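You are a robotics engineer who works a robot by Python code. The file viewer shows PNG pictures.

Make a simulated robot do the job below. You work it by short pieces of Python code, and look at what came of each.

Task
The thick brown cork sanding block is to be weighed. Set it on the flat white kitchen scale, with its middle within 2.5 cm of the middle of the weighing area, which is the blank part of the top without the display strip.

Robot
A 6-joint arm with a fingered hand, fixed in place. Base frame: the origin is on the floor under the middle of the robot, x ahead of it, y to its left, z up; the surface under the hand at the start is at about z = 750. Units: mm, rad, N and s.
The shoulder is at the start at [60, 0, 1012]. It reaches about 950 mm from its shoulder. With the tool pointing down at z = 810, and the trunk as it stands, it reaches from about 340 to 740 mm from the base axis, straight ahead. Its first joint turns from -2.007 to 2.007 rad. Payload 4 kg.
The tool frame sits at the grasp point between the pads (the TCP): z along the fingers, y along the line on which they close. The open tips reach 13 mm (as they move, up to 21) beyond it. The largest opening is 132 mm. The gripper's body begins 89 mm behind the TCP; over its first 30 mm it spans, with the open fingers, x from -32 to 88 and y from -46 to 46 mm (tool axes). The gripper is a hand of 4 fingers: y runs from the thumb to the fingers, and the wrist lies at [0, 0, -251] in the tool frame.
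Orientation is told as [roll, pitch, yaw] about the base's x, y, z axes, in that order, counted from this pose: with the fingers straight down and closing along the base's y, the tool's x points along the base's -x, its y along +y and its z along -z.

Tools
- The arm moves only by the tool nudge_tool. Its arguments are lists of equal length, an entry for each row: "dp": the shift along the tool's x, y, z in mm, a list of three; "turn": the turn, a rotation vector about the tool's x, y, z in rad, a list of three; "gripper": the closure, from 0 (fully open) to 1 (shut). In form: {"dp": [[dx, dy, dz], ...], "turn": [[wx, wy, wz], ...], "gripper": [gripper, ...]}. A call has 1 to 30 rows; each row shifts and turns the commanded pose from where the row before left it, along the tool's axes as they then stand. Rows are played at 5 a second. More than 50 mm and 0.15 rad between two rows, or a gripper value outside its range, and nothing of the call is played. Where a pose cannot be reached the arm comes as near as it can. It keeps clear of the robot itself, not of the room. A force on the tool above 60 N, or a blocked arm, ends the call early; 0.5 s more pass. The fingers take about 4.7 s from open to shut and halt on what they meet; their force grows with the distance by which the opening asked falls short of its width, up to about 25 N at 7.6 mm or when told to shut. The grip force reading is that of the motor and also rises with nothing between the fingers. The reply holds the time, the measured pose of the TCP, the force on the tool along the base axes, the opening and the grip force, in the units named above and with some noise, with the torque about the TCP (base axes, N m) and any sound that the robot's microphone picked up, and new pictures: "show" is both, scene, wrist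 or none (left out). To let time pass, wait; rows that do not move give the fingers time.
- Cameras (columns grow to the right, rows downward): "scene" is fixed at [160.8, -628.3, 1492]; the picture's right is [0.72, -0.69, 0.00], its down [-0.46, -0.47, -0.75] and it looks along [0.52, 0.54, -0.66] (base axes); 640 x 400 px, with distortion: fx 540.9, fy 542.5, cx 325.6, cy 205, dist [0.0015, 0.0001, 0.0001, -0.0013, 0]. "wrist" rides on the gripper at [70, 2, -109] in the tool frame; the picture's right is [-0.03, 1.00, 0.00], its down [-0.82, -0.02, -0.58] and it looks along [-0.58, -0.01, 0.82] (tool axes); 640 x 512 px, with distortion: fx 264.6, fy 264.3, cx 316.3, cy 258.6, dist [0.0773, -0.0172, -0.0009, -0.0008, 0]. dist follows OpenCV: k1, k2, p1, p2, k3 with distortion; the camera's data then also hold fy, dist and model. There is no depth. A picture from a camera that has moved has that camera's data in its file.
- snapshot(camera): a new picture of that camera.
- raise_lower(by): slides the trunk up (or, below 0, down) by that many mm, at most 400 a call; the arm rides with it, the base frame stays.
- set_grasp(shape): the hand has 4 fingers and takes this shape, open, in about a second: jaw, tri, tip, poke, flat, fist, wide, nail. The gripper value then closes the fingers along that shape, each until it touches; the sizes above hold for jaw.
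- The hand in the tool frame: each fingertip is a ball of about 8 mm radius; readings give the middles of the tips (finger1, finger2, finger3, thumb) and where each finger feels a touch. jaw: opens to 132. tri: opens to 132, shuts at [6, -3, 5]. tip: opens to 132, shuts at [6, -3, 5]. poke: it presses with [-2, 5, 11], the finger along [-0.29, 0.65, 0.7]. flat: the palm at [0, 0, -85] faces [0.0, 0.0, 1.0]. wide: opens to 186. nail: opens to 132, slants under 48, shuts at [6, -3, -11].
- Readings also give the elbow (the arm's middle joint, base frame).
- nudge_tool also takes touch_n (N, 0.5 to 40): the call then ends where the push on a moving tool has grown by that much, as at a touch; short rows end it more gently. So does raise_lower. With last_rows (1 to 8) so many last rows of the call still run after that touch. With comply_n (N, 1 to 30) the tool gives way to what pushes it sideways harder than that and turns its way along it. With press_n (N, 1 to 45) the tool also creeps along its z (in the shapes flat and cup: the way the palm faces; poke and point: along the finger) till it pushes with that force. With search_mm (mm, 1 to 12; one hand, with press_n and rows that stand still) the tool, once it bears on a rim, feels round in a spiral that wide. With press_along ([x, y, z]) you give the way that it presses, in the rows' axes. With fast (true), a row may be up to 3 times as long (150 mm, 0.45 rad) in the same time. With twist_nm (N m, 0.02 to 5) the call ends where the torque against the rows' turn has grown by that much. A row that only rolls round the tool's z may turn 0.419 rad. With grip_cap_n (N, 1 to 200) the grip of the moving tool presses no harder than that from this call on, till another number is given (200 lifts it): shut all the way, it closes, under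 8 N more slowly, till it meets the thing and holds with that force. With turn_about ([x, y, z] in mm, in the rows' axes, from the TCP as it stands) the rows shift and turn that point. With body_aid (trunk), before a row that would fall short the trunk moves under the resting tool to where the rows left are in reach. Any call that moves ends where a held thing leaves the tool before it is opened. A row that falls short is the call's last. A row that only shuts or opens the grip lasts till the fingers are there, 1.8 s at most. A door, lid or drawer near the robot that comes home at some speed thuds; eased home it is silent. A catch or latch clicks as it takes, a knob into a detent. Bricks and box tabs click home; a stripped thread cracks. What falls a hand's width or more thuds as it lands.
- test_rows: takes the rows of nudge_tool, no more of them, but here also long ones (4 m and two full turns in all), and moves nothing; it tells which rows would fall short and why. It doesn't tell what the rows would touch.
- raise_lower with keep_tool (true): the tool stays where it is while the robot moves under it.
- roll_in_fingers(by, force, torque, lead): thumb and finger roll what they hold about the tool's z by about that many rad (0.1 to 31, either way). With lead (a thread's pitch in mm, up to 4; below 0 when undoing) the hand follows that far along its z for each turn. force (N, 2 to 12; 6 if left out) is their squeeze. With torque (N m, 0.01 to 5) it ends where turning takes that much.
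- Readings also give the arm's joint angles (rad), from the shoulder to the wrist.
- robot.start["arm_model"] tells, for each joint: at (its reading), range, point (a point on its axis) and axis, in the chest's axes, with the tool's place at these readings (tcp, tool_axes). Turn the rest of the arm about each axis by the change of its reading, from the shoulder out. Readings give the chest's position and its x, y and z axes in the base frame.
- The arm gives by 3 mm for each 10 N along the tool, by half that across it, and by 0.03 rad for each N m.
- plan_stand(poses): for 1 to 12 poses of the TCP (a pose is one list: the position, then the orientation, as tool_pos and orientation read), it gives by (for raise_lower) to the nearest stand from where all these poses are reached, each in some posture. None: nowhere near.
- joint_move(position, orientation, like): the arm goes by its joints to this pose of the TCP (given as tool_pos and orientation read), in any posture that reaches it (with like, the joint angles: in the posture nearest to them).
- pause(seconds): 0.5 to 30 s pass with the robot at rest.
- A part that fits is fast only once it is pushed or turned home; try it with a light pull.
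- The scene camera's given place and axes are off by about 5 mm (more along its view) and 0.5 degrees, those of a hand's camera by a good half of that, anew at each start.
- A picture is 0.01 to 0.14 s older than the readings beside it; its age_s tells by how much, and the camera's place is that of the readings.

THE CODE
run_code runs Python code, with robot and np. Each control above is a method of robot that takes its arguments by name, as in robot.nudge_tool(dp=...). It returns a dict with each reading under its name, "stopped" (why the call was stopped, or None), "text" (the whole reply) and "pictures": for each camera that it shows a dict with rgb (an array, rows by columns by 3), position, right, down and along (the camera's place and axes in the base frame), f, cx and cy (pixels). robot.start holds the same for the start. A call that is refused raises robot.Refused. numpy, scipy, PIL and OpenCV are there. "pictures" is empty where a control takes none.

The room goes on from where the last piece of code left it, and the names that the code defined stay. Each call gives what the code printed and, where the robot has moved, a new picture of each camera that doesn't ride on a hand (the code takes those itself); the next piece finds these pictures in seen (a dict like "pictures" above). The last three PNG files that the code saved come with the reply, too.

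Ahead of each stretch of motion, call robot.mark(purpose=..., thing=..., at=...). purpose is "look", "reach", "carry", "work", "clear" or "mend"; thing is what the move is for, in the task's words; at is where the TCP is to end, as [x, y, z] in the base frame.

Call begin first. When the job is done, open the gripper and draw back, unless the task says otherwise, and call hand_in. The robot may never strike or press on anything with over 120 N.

Request:
begin()

```text
The code runs in /workdir/runs/start0.
time: 0.0
tool_pos: [554.8, 62.9, 1052.2]
orientation: [0.0, 0.0, -0.001]
contact_force: [0.3, -0.2, 0.0]
ft_torque: [0.04, -0.01, 0.0]
width: 132.1
finger_force: 0.1
shape: jaw
fingertips: [[18.4, 74.4, 4.9], [-18.2, 74.7, 5.1], [-18.1, -74.4, 5.6], [17.6, -74.1, 5.4]]
joint angles: [-0.126, 0.438, 0.0, 1.407, 0.0, 1.297, -1.445]
elbow: [255.1, 23.1, 1351.3]
trunk travel left (down, up): [-719.0, 271.0]
chest position: [-0.6, 0.2, 1012.2]
chest axes: [[1.0, -0.0002, 0.0], [0.0002, 1.0, 0.0], [0.0, 0.0, 1.0]]
at 0 s; pictures: scene
```

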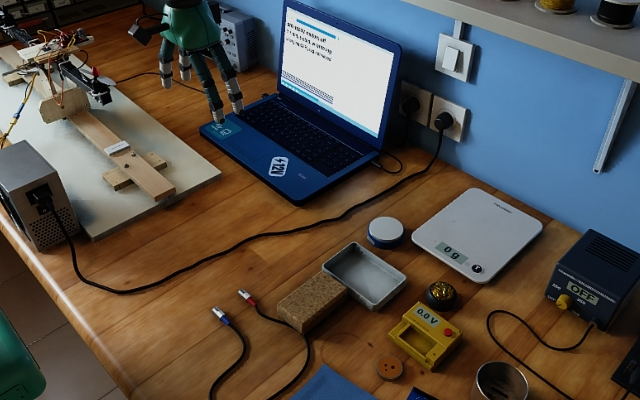

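```python
import cv2
from PIL import Image
print({k:v for k,v in robot.start.items() if k not in('pictures','text')})
s=robot.snapshot(camera='scene')['pictures']['scene']
w=robot.snapshot(camera='wrist')['pictures']['wrist']
print({k:v for k,v in s.items() if k!='rgb'})
print({k:v for k,v in w.items() if k!='rgb'})
S0=s;W0=w
Image.fromarray(s['rgb']).resize((1600,1000),Image.LANCZOS).save('s.png')
Image.fromarray(w['rgb']).resize((1280,1024),Image.LANCZOS).save('w.png')
Image.fromarray(s['rgb'][170:370,250:570]).resize((1600,1000),Image.BICUBIC).save('c.png')
```

```text
{'stopped': None, 'time': 0.0, 'tool_pos': [554.8, 62.9, 1052.2], 'orientation': [0.0, 0.0, -0.001], 'contact_force': [0.3, -0.2, 0.0], 'ft_torque': [0.04, -0.01, 0.0], 'width': 132.1, 'finger_force': 0.1, 'shape': 'jaw', 'fingertips': [[18.4, 74.4, 4.9], [-18.2, 74.7, 5.1], [-18.1, -74.4, 5.6], [17.6, -74.1, 5.4]], 'joint angles': [-0.126, 0.438, 0.0, 1.407, 0.0, 1.297, -1.445], 'elbow': [255.1, 23.1, 1351.3], 'trunk travel left (down, up)': [-719.0, 271.0], 'chest position': [-0.6, 0.2, 1012.2], 'chest axes': [[1.0, -0.0002, 0.0], [0.0002, 1.0, 0.0], [0.0, 0.0, 1.0]], 'arm_model': {'at': [-0.12601, 0.4379, 0.0, 1.40691, -0.00017, 1.29678, -1.44461], 'range': [[-1.95477, 1.95477], [-0.31416, 2.70526], [0.0, 0.0], [0.03491, 2.56563], [-2.86234, 2.86234], [-2.00713, 2.00713], [-3.00197, 3.00197]], 'point': [[60.0, 0.0, -100.0], [60.0, 0.0, 0.0], [109.2, 6.2, 105.9], [257.5, 25.0, 337.2], [359.2, 37.9, 347.1], [554.2, 62.6, 291.9], [554.2, 62.6, 221.9]], 'axis': [[0.0, 0.0, -1.0], [-0.1256, 0.9921, 0.0], [0.0, 0.0, 0.0], [-0.1256, 0.9921, 0.0], [0.9551, 0.1209, -0.2706], [-0.1257, 0.9921, -0.0001], [-0.0001, -0.0001, -1.0]], 'slides': [False, False, False, False, False, False, False], 'tcp': [554.1, 62.6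, 40.5], 'tool_axes': [[-1.0, 0.0003, 0.0001], [0.0003, 1.0, -0.0001], [-0.0001, -0.0001, -1.0]]}}
{'position': array([ 160.8, -628.3, 1492. ]), 'right': array([ 0.72 , -0.694,  0.   ]), 'down': array([-0.4557, -0.4727, -0.7542]), 'along': array([ 0.5234,  0.5431, -0.6566]), 'f': 540.9, 'cx': 325.6, 'cy': 205.0, 'fy': 542.5, 'dist': array([ 0.0015,  0.0001,  0.0001, -0.0013,  0.    ]), 'model': 'radial', 'age_s': 0.131}
{'position': array([ 484.2,   65.4, 1160.8]), 'right': array([ 2.640e-02,  9.997e-01, -3.000e-04]), 'down': array([ 0.8161, -0.0214,  0.5775]), 'along': array([ 0.5773, -0.0155, -0.8164]), 'f': 264.6, 'cx': 316.3, 'cy': 258.6, 'fy': 264.3, 'dist': array([ 0.0773, -0.0172, -0.0009, -0.0008,  0.    ]), 'model': 'radial', 'age_s': 0.141}
at 0 s; pictures: s.png, w.png, c.png
```

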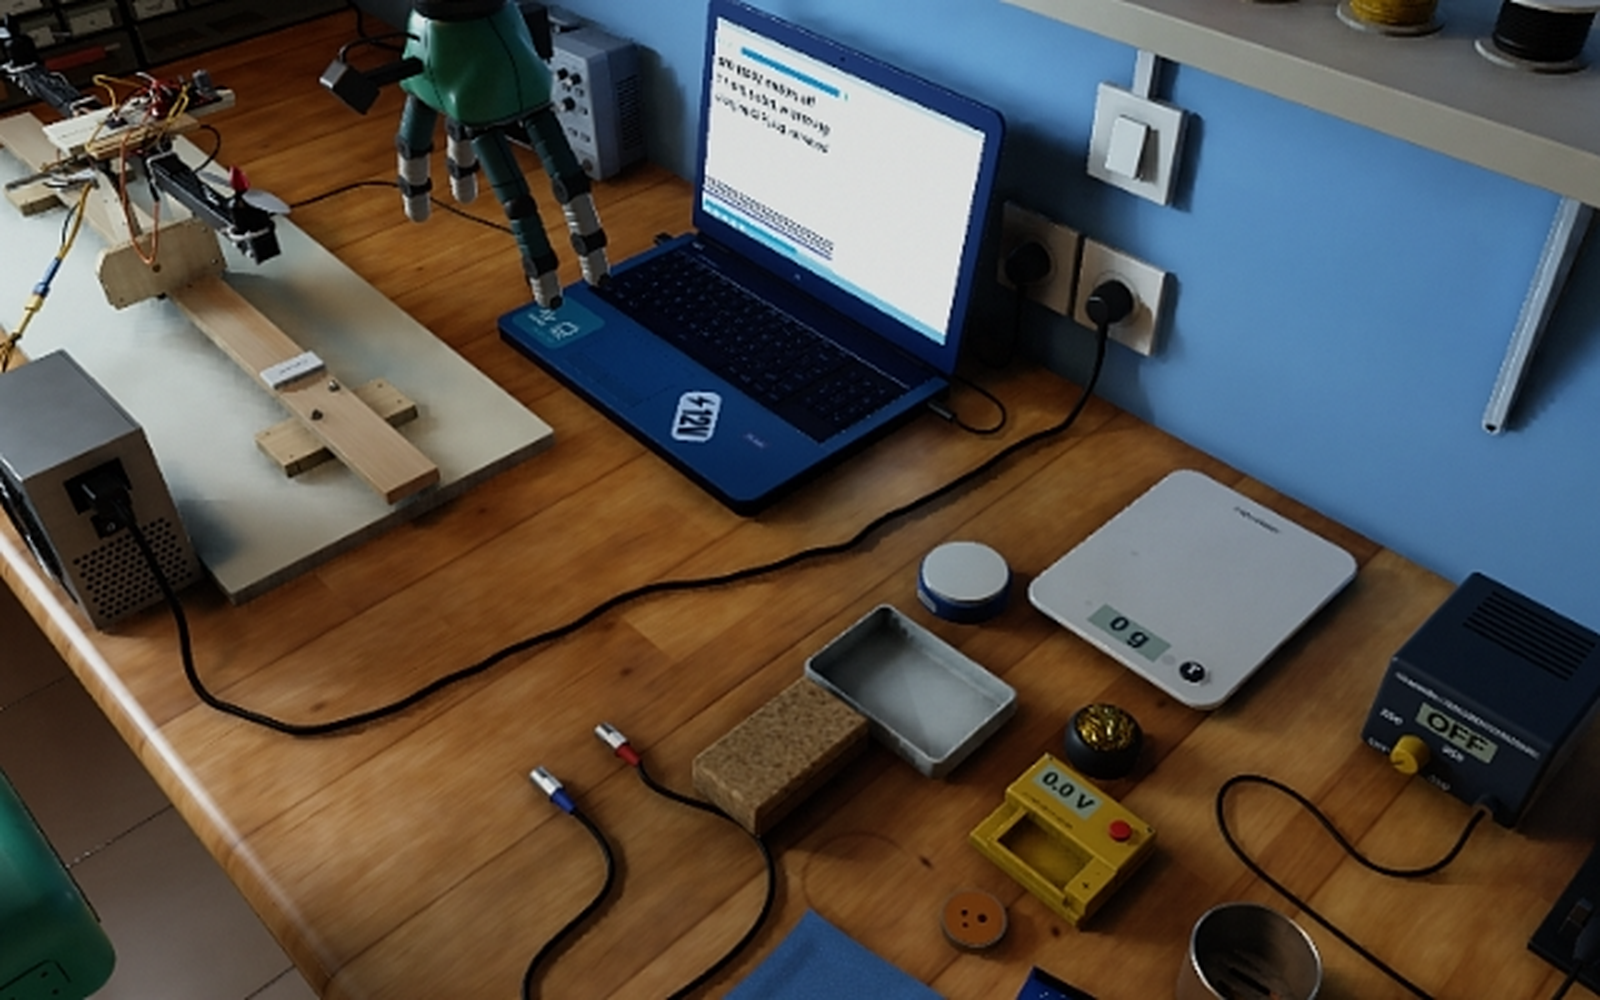

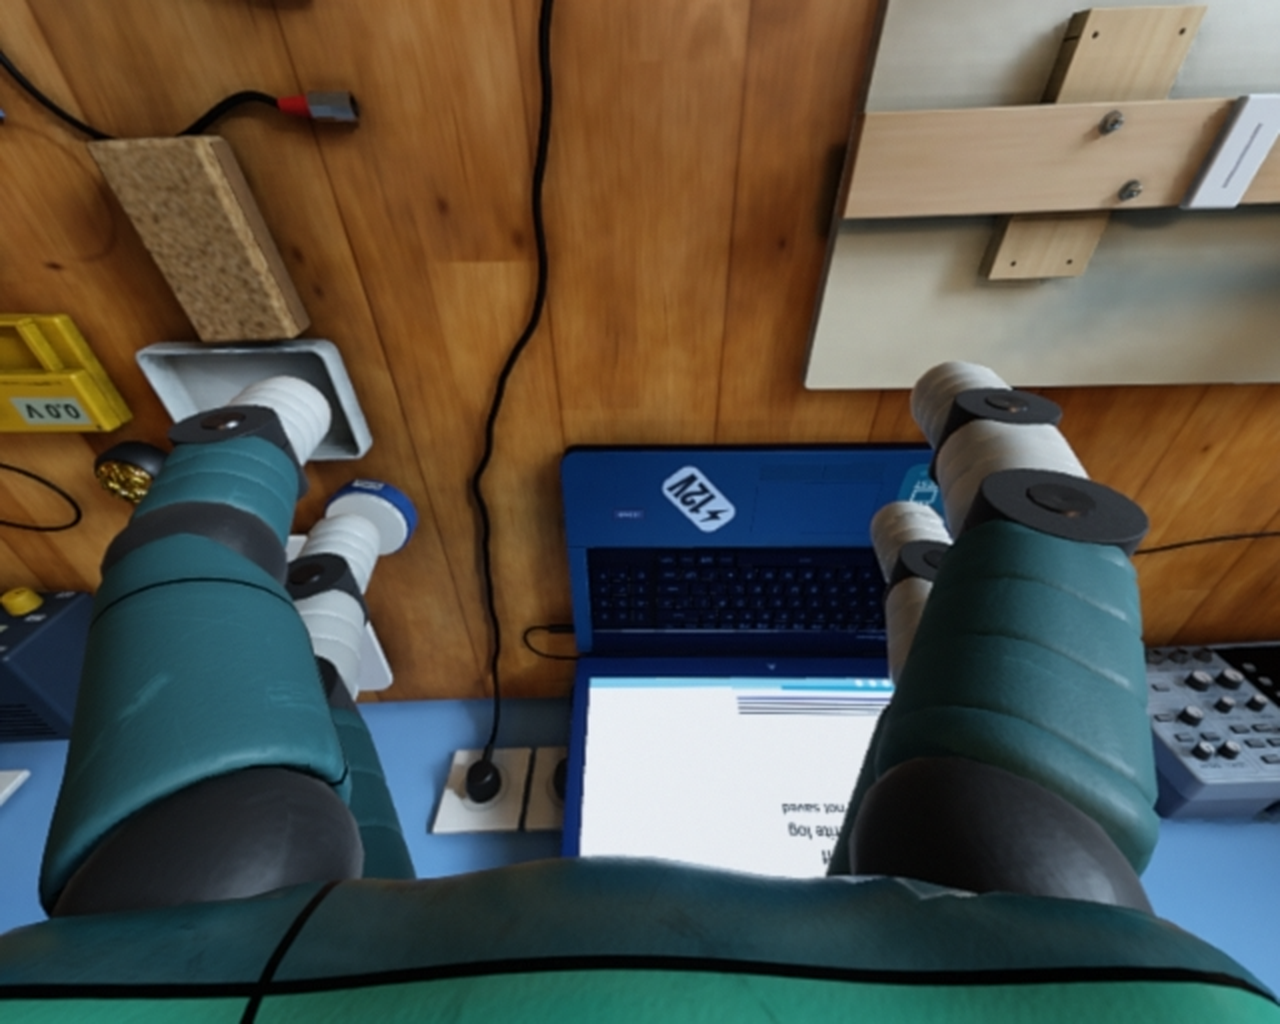

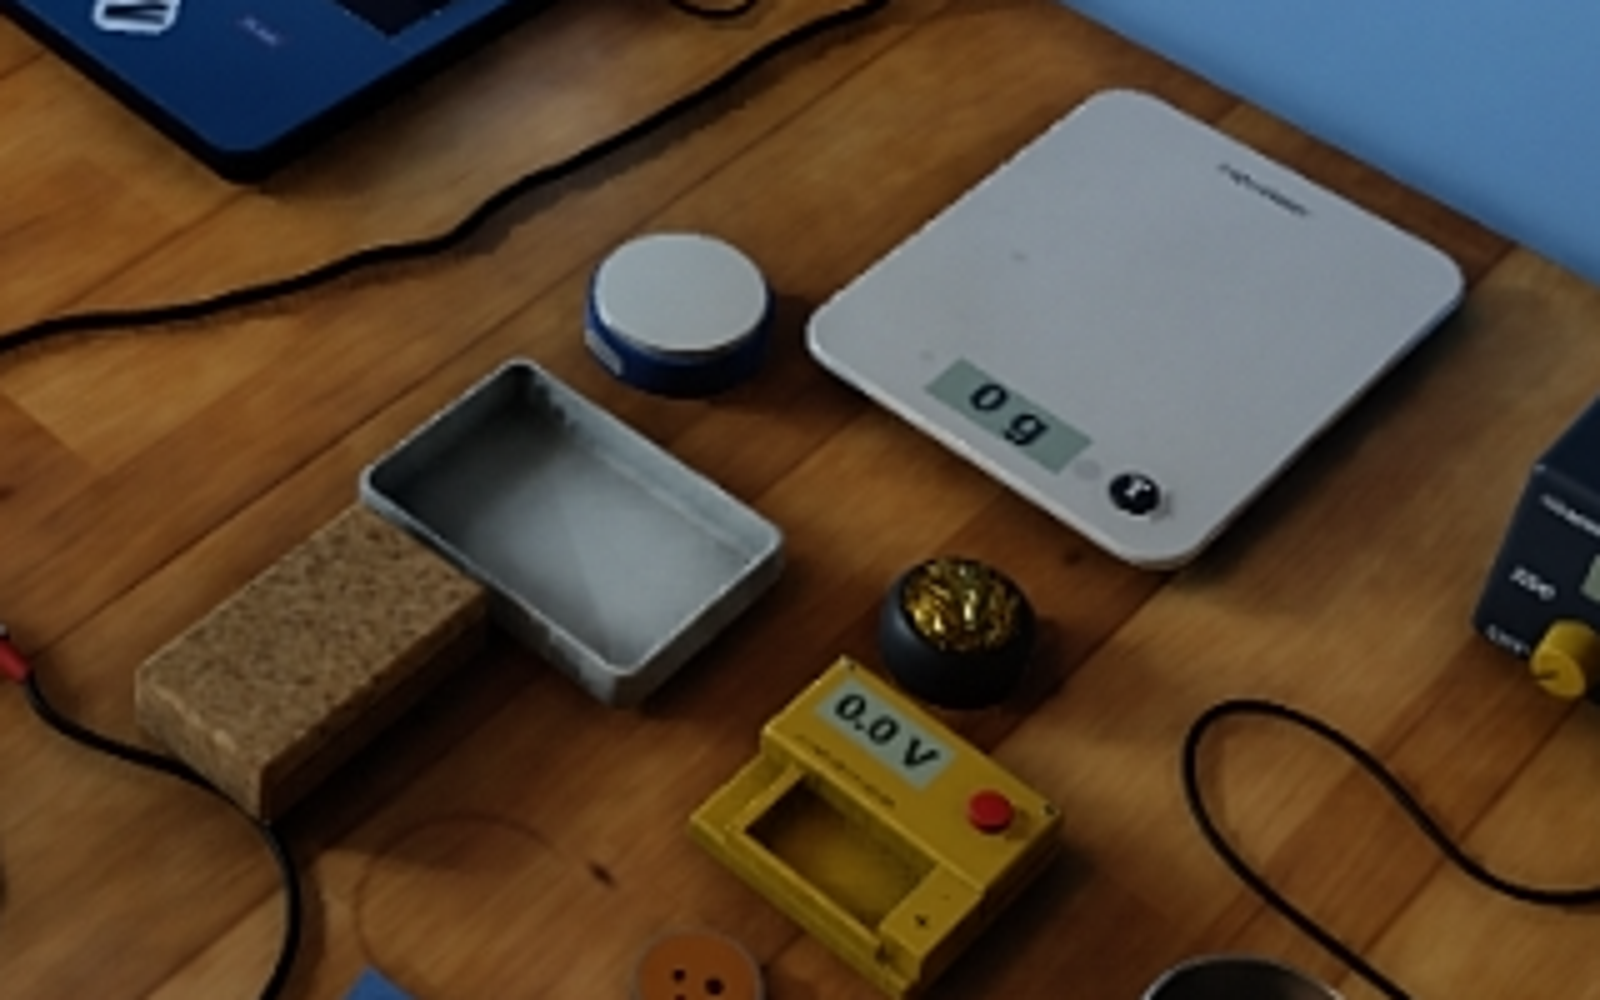

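```python
def ray(c,u,v):
    K=np.array([[c['f'],0,c['cx']],[0,c['fy'],c['cy']],[0,0,1.]])
    p=cv2.undistortPoints(np.array([[[u,v]]],float),K,np.array(c['dist'],float))[0,0]
    d=p[0]*np.array(c['right'])+p[1]*np.array(c['down'])+np.array(c['along'])
    return np.array(c['position'],float),d/np.linalg.norm(d)
def onz(c,u,v,z):
    o,d=ray(c,u,v);return o+d*(z-o[2])/d[2]
def tri(*rs):
    A=np.zeros((3,3));b=np.zeros(3)
    for o,d in rs:
        M=np.eye(3)-np.outer(d,d);A+=M;b+=M@o
    p=np.linalg.solve(A,b)
    return p,[float(np.linalg.norm(np.cross(p-o,d))) for o,d in rs]
def proj(c,P):
    P=np.atleast_2d(np.array(P,float))-np.array(c['position'])
    R=np.array([c['right'],c['down'],c['along']])
    K=np.array([[c['f'],0,c['cx']],[0,c['fy'],c['cy']],[0,0,1.]])
    return cv2.projectPoints((P@R.T),np.zeros(3),np.zeros(3),K,np.array(c['dist'],float))[0][:,0]
def crop(c,x0,y0,x1,y1,k,name,g=1.0):
    a=c['rgb'][y0:y1,x0:x1]
    a=(255*(a/255.)**g).astype(np.uint8)
    Image.fromarray(a).resize(((x1-x0)*k,(y1-y0)*k),Image.BICUBIC).save(name)
np.set_printoptions(precision=1,suppress=True)
crop(S0,265,230,415,345,10,'a.png',0.7)
crop(W0,30,40,200,240,6,'b.png',0.8)
crop(S0,400,180,555,295,10,'c.png',0.8)
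```

```text
at 0 s; pictures: a.png, b.png, c.png
```

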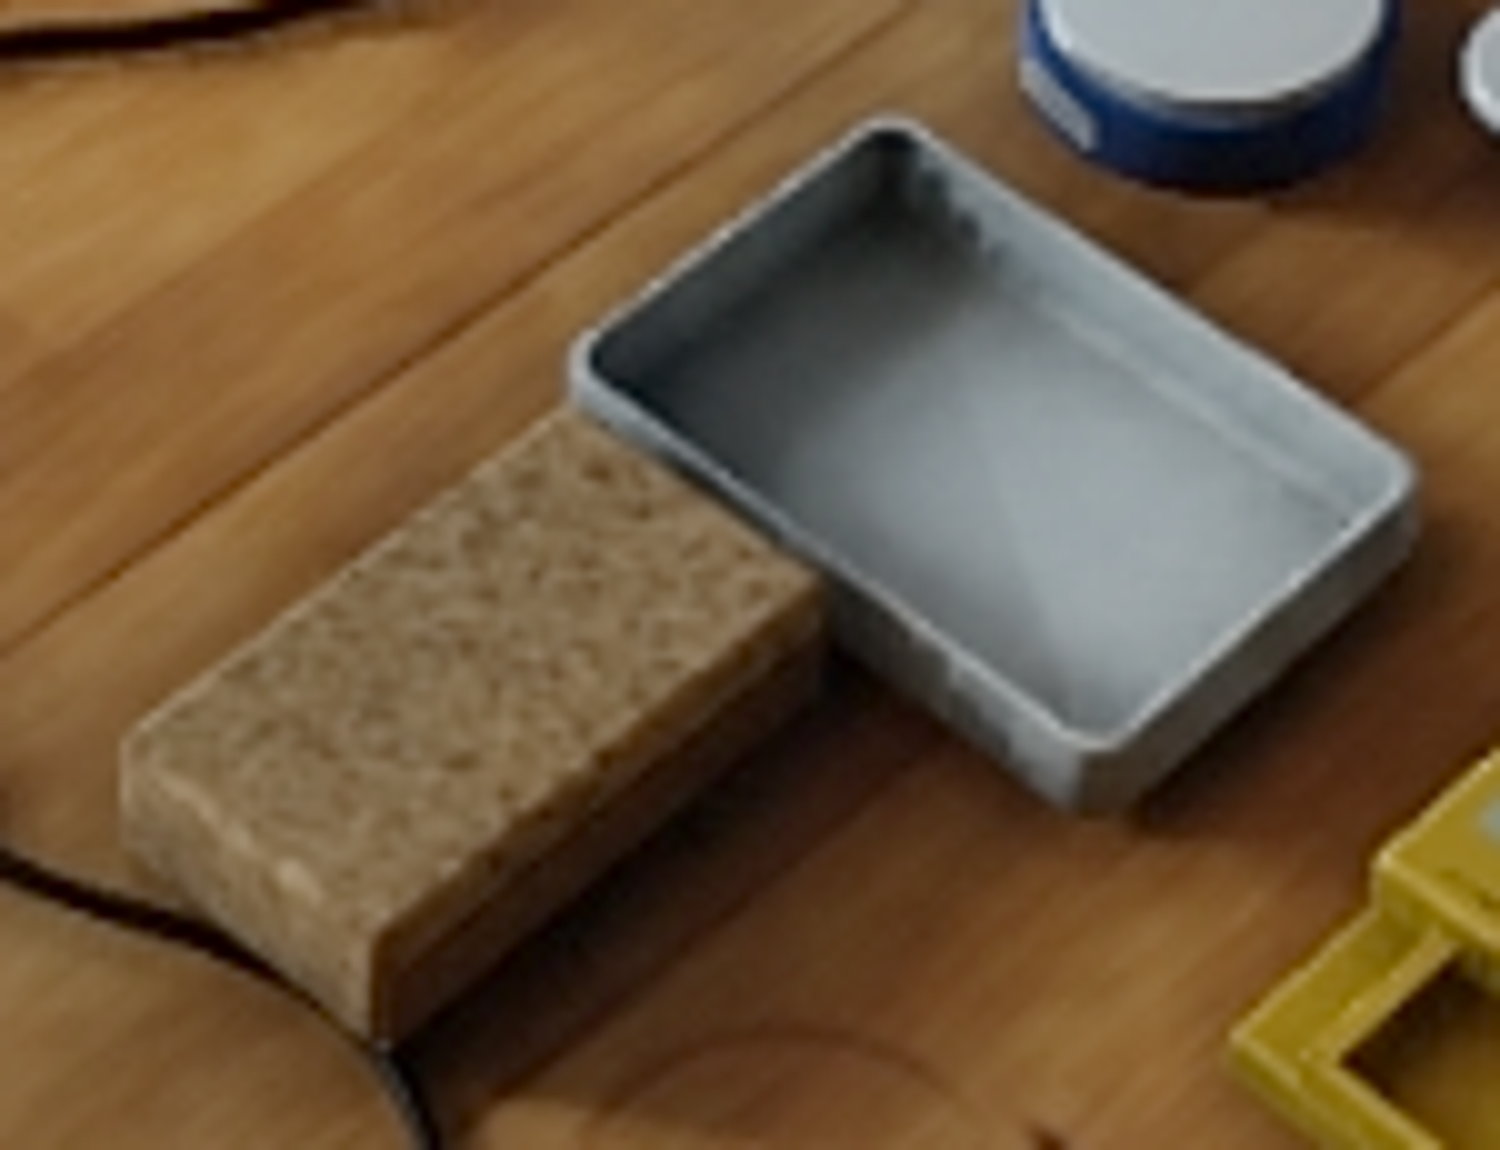

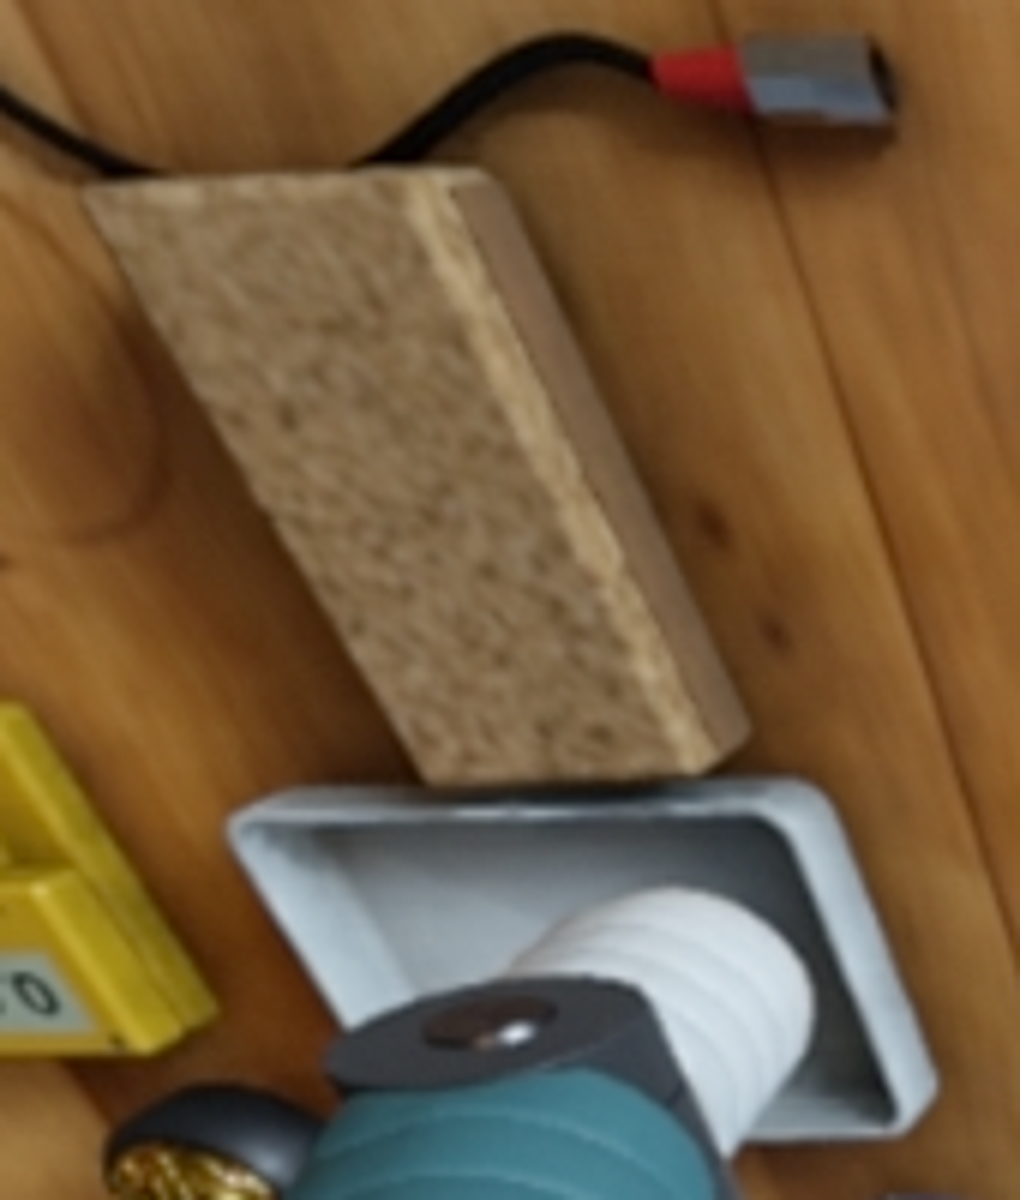

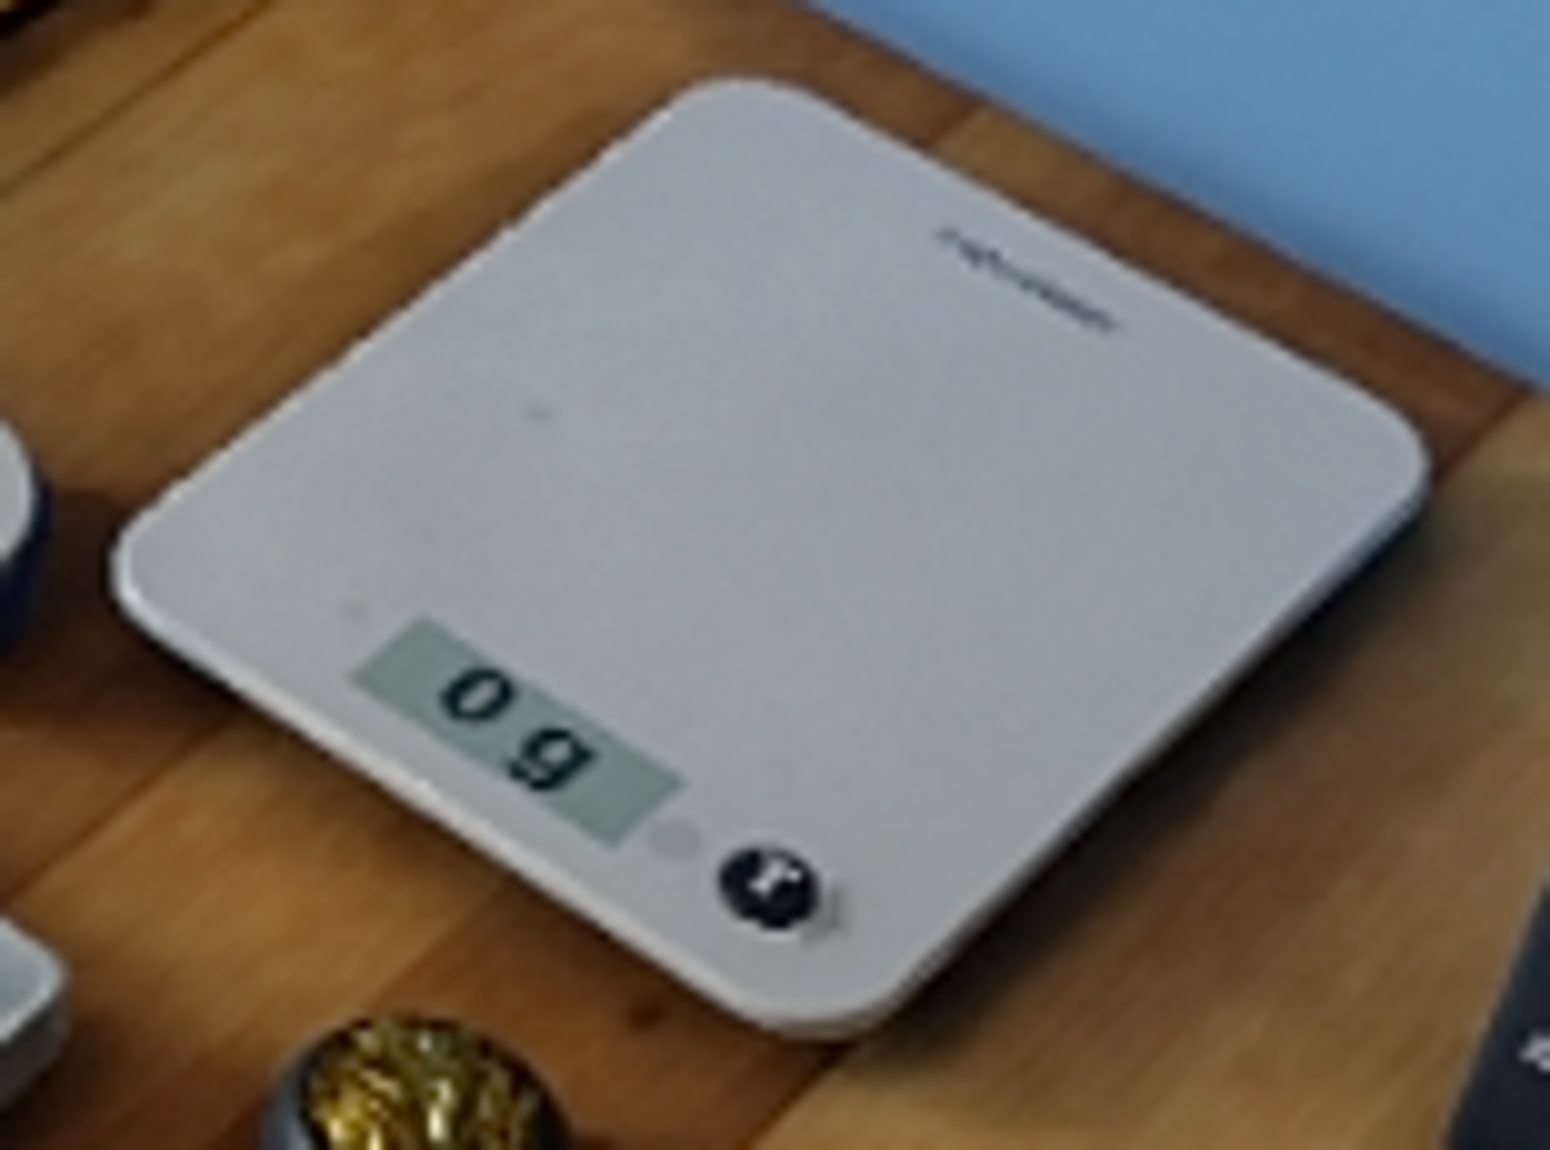

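```python
def A(X,Y):return (265+X/10-.5,230+Y/10-.5)
def B(X,Y):return (30+X/6-.5,40+Y/6-.5)
def C(X,Y):return (400+X/10-.5,180+Y/10-.5)
for n,a,b in [('near-left',(125,742),(412,172)),('near-right',(375,940),(82,188)),('far-right',(825,575),(430,785)),('far-left',(570,405),(682,775)),('near-left-bot',(125,830),(490,172)),('tin nl',(580,365),(790,812)),('tin nr',(1095,745),(235,825)),('tin fl',(890,120),(905,1130)),('knot',(1045,1140),(-15,560))]:
    print(n,tri(ray(S0,*A(*a)),ray(W0,*B(*b))))
print('bot nr',onz(S0,*A(378,1045),750))
for z in (765,770,775):
  print(z)
  for p in [(75,575),(735,45),(1470,455),(830,1055),(422,615),(685,782),(350,680),(615,848),(770,885)]:
    print(p,onz(S0,*C(*p),z))
print('wall',onz(S0,*C(810,0),750),onz(S0,*C(1540,390),750))
```

```text
near-left (array([ 488.4, -171.2,  794.2]), [2.7795949004658045, 2.7795949004658036])
near-right (array([ 491. , -229.1,  795.3]), [2.711836296561708, 2.7118362965618337])
far-right (array([ 596.4, -225. ,  792.2]), [2.647244379428267, 2.64724437942839])
far-left (array([ 592.5, -168.6,  793.7]), [1.3141681149446933, 1.314168114944855])
near-left-bot (array([ 487.8, -170.7,  772. ]), [2.157851413942923, 2.1578514139429616])
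tin nl (array([ 605.7, -155.7,  782.4]), [2.7304293712195555, 2.730429371219286])
tin nr (array([ 607.1, -277.2,  785.3]), [2.3768985787999815, 2.3768985787998353])
tin fl (array([ 686.5, -154.6,  786.6]), [2.188620303805272, 2.188620303805009])
knot (array([ 556.1, -314.3,  765.2]), [2.331476877485387, 2.331476877485607])
bot nr [ 501.8 -219.5  750. ]
765
(75, 575) [ 788.1 -202.4  765. ]
(735, 45) [1015.3 -197.1  765. ]
(1470, 455) [1011.7 -371.4  765. ]
(830, 1055) [ 790.6 -370.9  765. ]
(422, 615) [ 827.2 -255.2  765. ]
(685, 782) [ 827.  -315.3  765. ]
(350, 680) [ 803.5 -256.3  765. ]
(615, 848) [ 804.1 -316.   765. ]
(770, 885) [ 816.8 -340.7  765. ]
770
(75, 575) [ 783.8 -205.3  770. ]
(735, 45) [1009.5 -200.1  770. ]
(1470, 455) [1005.8 -373.2  770. ]
(830, 1055) [ 786.3 -372.7  770. ]
(422, 615) [ 822.7 -257.8  770. ]
(685, 782) [ 822.4 -317.4  770. ]
(350, 680) [ 799.1 -258.9  770. ]
(615, 848) [ 799.7 -318.1  770. ]
(770, 885) [ 812.3 -342.7  770. ]
775
(75, 575) [ 779.4 -208.3  775. ]
(735, 45) [1003.6 -203.   775. ]
(1470, 455) [1000.  -374.9  775. ]
(830, 1055) [ 782.  -374.5  775. ]
(422, 615) [ 818.1 -260.4  775. ]
(685, 782) [ 817.8 -319.6  775. ]
(350, 680) [ 794.7 -261.4  775. ]
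(615, 848) [ 795.2 -320.3  775. ]
(770, 885) [ 807.8 -344.7  775. ]
wall [1058.2 -190.6  750. ] [1057.1 -366.2  750. ]
at 0 s; pictures: none, as the robot has not moved
```

```python
from scipy.spatial.transform import Rotation as Rot, Slerp
from scipy.optimize import least_squares
np.set_printoptions(precision=2,suppress=True,linewidth=160)
M=robot.start['arm_model'];q0=np.array(M['at']);chest=np.array(robot.start['chest position'])
R0=np.diag([-1.,1,-1])
def fk(q,ch=None,pts=False):
    ch=np.array([0,0,1012.]) if ch is None else ch
    R=np.eye(3);t=np.zeros(3);P=[]
    for i in range(7):
        a=np.array(M['axis'][i]);p=np.array(M['point'][i]);P.append(R@p+t+ch)
        if np.linalg.norm(a)<.5: continue
        Ri=Rot.from_rotvec(a/np.linalg.norm(a)*(q[i]-q0[i])).as_matrix()
        t=t+R@(p-Ri@p);R=R@Ri
    out=(R@np.array(M['tcp'])+t+ch,R@np.array(M['tool_axes']).T)
    return out+(P,) if pts else out
idx=[0,1,3,4,5,6]
def ik(p,R,seed,ch=None):
    def f(x):
        q=np.zeros(7);q[idx]=x;a,b=fk(q,ch)
        return np.r_[a-p,300*Rot.from_matrix(b@R.T).as_rotvec()]
    rg=np.array(M['range'])[idx]
    r=least_squares(f,np.clip(np.array(seed,float)[idx],rg[:,0]+1e-3,rg[:,1]-1e-3),bounds=(rg[:,0],rg[:,1]))
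    q=np.zeros(7);q[idx]=r.x;return q,float(np.linalg.norm(r.fun))
def Rt(tilt,yaw): # camera on top
    return Rot.from_euler('z',yaw,degrees=True).as_matrix()@Rot.from_euler('y',-tilt,degrees=True).as_matrix()@Rot.from_euler('z',np.pi).as_matrix()@R0
def rpy(R):return Rot.from_matrix(R@R0.T).as_euler('xyz')
def Rof(o):return Rot.from_euler('xyz',o).as_matrix()@R0
for tilt in (50,55,60,65):
    print('tilt',tilt,rpy(Rt(tilt,2)))
    for p in ([520,-197,785],[490,-198,870]):
        print(' A',p,ik(np.array(p),Rt(tilt,2),[.6,.8,0,2.3,.5,-1,1.5]),' B',ik(np.array(p),Rt(tilt,2),[.6,.8,0,2.3,-2.4,1,-1.5]),ik(np.array(p),Rt(tilt,2),[.6,.8,0,2.3,2.4,1,-1.5]))
    for yaw in (0,-8,-18):
        p=np.array([915,-287,805])-22*np.array([np.cos(np.radians(yaw)),np.sin(np.radians(yaw)),0])
        print(' place',yaw,ik(p,Rt(tilt,yaw),[.4,1.3,0,.8,-1.5,-.3,2.5]),ik(p,Rt(tilt,yaw),[.4,1.3,0,.8,1.5,.3,0]))
crop(S0,120,0,280,140,8,'a.png',0.7)
```

```text
tilt 50 [-0.    0.87 -3.11]
 A [520, -197, 785] (array([ 0.65,  0.83,  0.  ,  2.36, -0.66, -0.91,  1.53]), 4.723201576732352e-13)  B (array([ 0.22,  0.73,  0.  ,  2.37, -2.86,  0.74, -1.94]), 128.05031092233347) (array([ 0.65,  0.83,  0.  ,  2.36,  2.48,  0.91, -1.61]), 3.1338836625831273e-12)
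 A [490, -198, 870] (array([ 0.71,  0.55,  0.  ,  2.45, -0.83, -0.78,  1.7 ]), 4.663521193574791e-13)  B (array([ 0.27,  0.42,  0.  ,  2.44, -2.86,  0.47, -2.03]), 123.19678383588426) (array([ 0.71,  0.55,  0.  ,  2.45,  2.31,  0.78, -1.44]), 6.083018885665639e-13)
 place 0 (array([ 0.42,  1.31,  0.  ,  0.85, -1.69, -0.31,  3.  ]), 43.58895641011999) (array([0.42, 1.54, 0.  , 0.22, 0.56, 0.62, 0.82]), 7.969473314304989)
 place -8 (array([ 0.38,  1.29,  0.  ,  0.89, -1.58, -0.17,  3.  ]), 38.76915564474709) (array([0.38, 1.5 , 0.  , 0.3 , 0.39, 0.51, 1.07]), 4.2800513046014095e-12)
 place -18 (array([0.33, 1.43, 0.  , 0.47, 0.03, 0.37, 1.54]), 2.8825182739936076e-13) (array([0.33, 1.43, 0.  , 0.47, 0.03, 0.37, 1.54]), 2.828224420956375e-13)
tilt 55 [-0.    0.96 -3.11]
 A [520, -197, 785] (array([ 0.68,  0.88,  0.  ,  2.38, -0.66, -1.05,  1.48]), 2.573209079162162e-13)  B (array([ 0.17,  0.81,  0.  ,  2.45, -2.86,  1.01, -1.84]), 136.59551910194602) (array([ 0.68,  0.88,  0.  ,  2.38,  2.48,  1.05, -1.66]), 1.8105762859991517e-13)
 A [490, -198, 870] (array([ 0.74,  0.6 ,  0.  ,  2.49, -0.8 , -0.92,  1.61]), 3.4721708175149303e-13)  B (array([ 0.22,  0.47,  0.  ,  2.53, -2.86,  0.71, -1.93]), 133.90820990552214) (array([ 0.74,  0.6 ,  0.  ,  2.49,  2.34,  0.92, -1.53]), 2.3177797507691825e-13)
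 place 0 (array([ 0.43,  1.35,  0.  ,  0.78, -1.67, -0.34,  3.  ]), 25.42474992067805) (array([0.43, 1.51, 0.  , 0.36, 0.8 , 0.5 , 0.58]), 3.730475385805888e-13)
 place -8 (array([ 0.38,  1.33,  0.  ,  0.82, -1.57, -0.19,  3.  ]), 19.450576523284113) (array([0.39, 1.4 , 0.  , 0.6 , 0.81, 0.28, 0.64]), 3.9249465609066725e-13)
 place -18 (array([0.33, 1.37, 0.  , 0.67, 0.08, 0.14, 1.49]), 2.8829429302587096e-13) (array([0.33, 1.37, 0.  , 0.67, 0.08, 0.14, 1.49]), 2.6992115611156345e-11)
tilt 60 [-0.    1.05 -3.11]
 A [520, -197, 785] (array([ 0.7 ,  0.94,  0.  ,  2.39, -0.68, -1.19,  1.44]), 2.5999733276008715e-13)  B (array([ 0.14,  0.93,  0.  ,  2.51, -2.86,  1.31, -1.73]), 142.00213362820654) (array([ 0.7 ,  0.94,  0.  ,  2.39,  2.46,  1.19, -1.71]), 2.488372026046896e-13)
 A [490, -198, 870] (array([ 0.77,  0.66,  0.  ,  2.52, -0.79, -1.07,  1.54]), 4.323060176986845e-13)  B (array([ 0.18,  0.54,  0.  ,  2.57, -2.86,  0.91, -1.85]), 142.4095050939173) (array([ 0.77,  0.66,  0.  ,  2.52,  2.35,  1.07, -1.6 ]), 2.685741813019856e-13)
 place 0 (array([ 0.44,  1.4 ,  0.  ,  0.69, -1.65, -0.37,  3.  ]), 8.519706616860525) (array([0.44, 1.44, 0.  , 0.57, 1.26, 0.39, 0.11]), 4.5006525081197097e-13)
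 place -8 (array([ 0.39,  1.37,  0.  ,  0.73, -1.56, -0.22,  3.  ]), 1.1079287243792804) (array([ 0.39,  1.38,  0.  ,  0.72,  1.53,  0.22, -0.09]), 1.8414091097169487e-13)
 place -18 (array([ 0.33,  1.35,  0.  ,  0.78, -0.27, -0.04,  1.83]), 3.656316266393459e-13) (array([ 0.33,  1.35,  0.  ,  0.78,  2.86,  0.04, -1.3 ]), 0.05055934171499783)
tilt 65 [-0.    1.13 -3.11]
 A [520, -197, 785] (array([ 0.72,  1.  ,  0.  ,  2.39, -0.7 , -1.32,  1.39]), 7.153627635439695e-14)  B (array([ 0.12,  1.04,  0.  ,  2.54, -2.86,  1.57, -1.64]), 144.62368940810126) (array([ 0.72,  1.  ,  0.  ,  2.39,  2.44,  1.32, -1.75]), 1.0698375788542301e-12)
 A [490, -198, 870] (array([ 0.79,  0.73,  0.  ,  2.53, -0.79, -1.22,  1.48]), 6.149129833578233e-13)  B (array([ 0.16,  0.63,  0.  ,  2.57, -2.86,  1.1 , -1.78]), 150.04550172891854) (array([ 0.79,  0.73,  0.  ,  2.53,  2.35,  1.22, -1.66]), 2.5582987144302145e-11)
 place 0 (array([ 0.44,  1.43,  0.  ,  0.66, -1.46, -0.4 ,  2.82]), 2.636083306783253e-13) (array([ 0.44,  1.43,  0.  ,  0.66,  1.68,  0.4 , -0.32]), 4.828802873959843e-13)
 place -8 (array([ 0.39,  1.38,  0.  ,  0.8 , -0.99, -0.28,  2.43]), 5.81973123320059e-13) (array([ 0.39,  1.38,  0.  ,  0.8 ,  2.16,  0.28, -0.71]), 8.511919178056415e-13)
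 place -18 (array([ 0.33,  1.35,  0.  ,  0.86, -0.06, -0.2 ,  1.62]), 5.150987693006001e-13) (array([ 0.34,  1.36,  0.  ,  0.82,  2.86,  0.18, -1.31]), 8.543531603108187)
at 0 s; pictures: a.png
```

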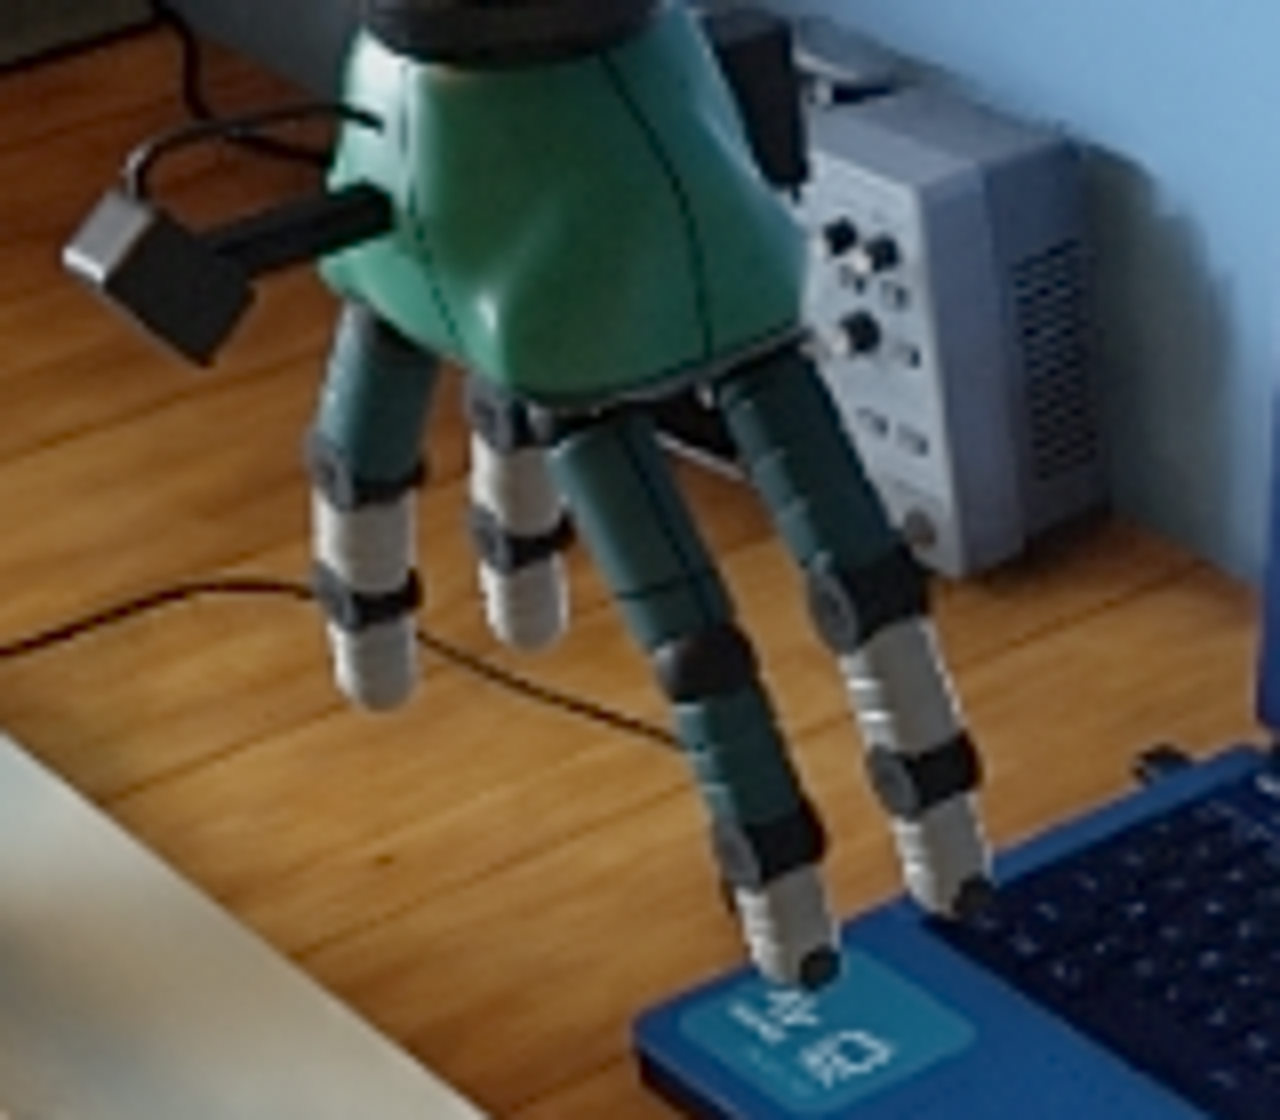

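```python
st=robot.start
P0=np.array(st['tool_pos']);Rs=Rof(st['orientation'])
tips0=P0+np.array([[18,74.3,5.2],[-18,74.3,5.2],[-18,-74.3,5.2],[18,-74.3,5.2]])@Rs.T
obs=np.array([(375,672),(524,612),(950,876),(793,945)])/8+[119.5,-.5]
print(proj(S0,tips0)-obs)
print(proj(W0,tips0)*2+1)
crop(S0,80,110,330,320,6,'a.png',0.7)
crop(W0,120,30,600,290,3,'b.png',0.8)
crop(W0,0,0,220,300,4,'c.png',0.8)
```

```text
[[3.26 2.91]
 [3.04 3.2 ]
 [2.86 3.47]
 [3.5  3.52]]
[[959.23 410.15]
 [913.01 537.32]
 [356.81 548.41]
 [303.65 425.27]]
at 0 s; pictures: a.png, b.png, c.png
```

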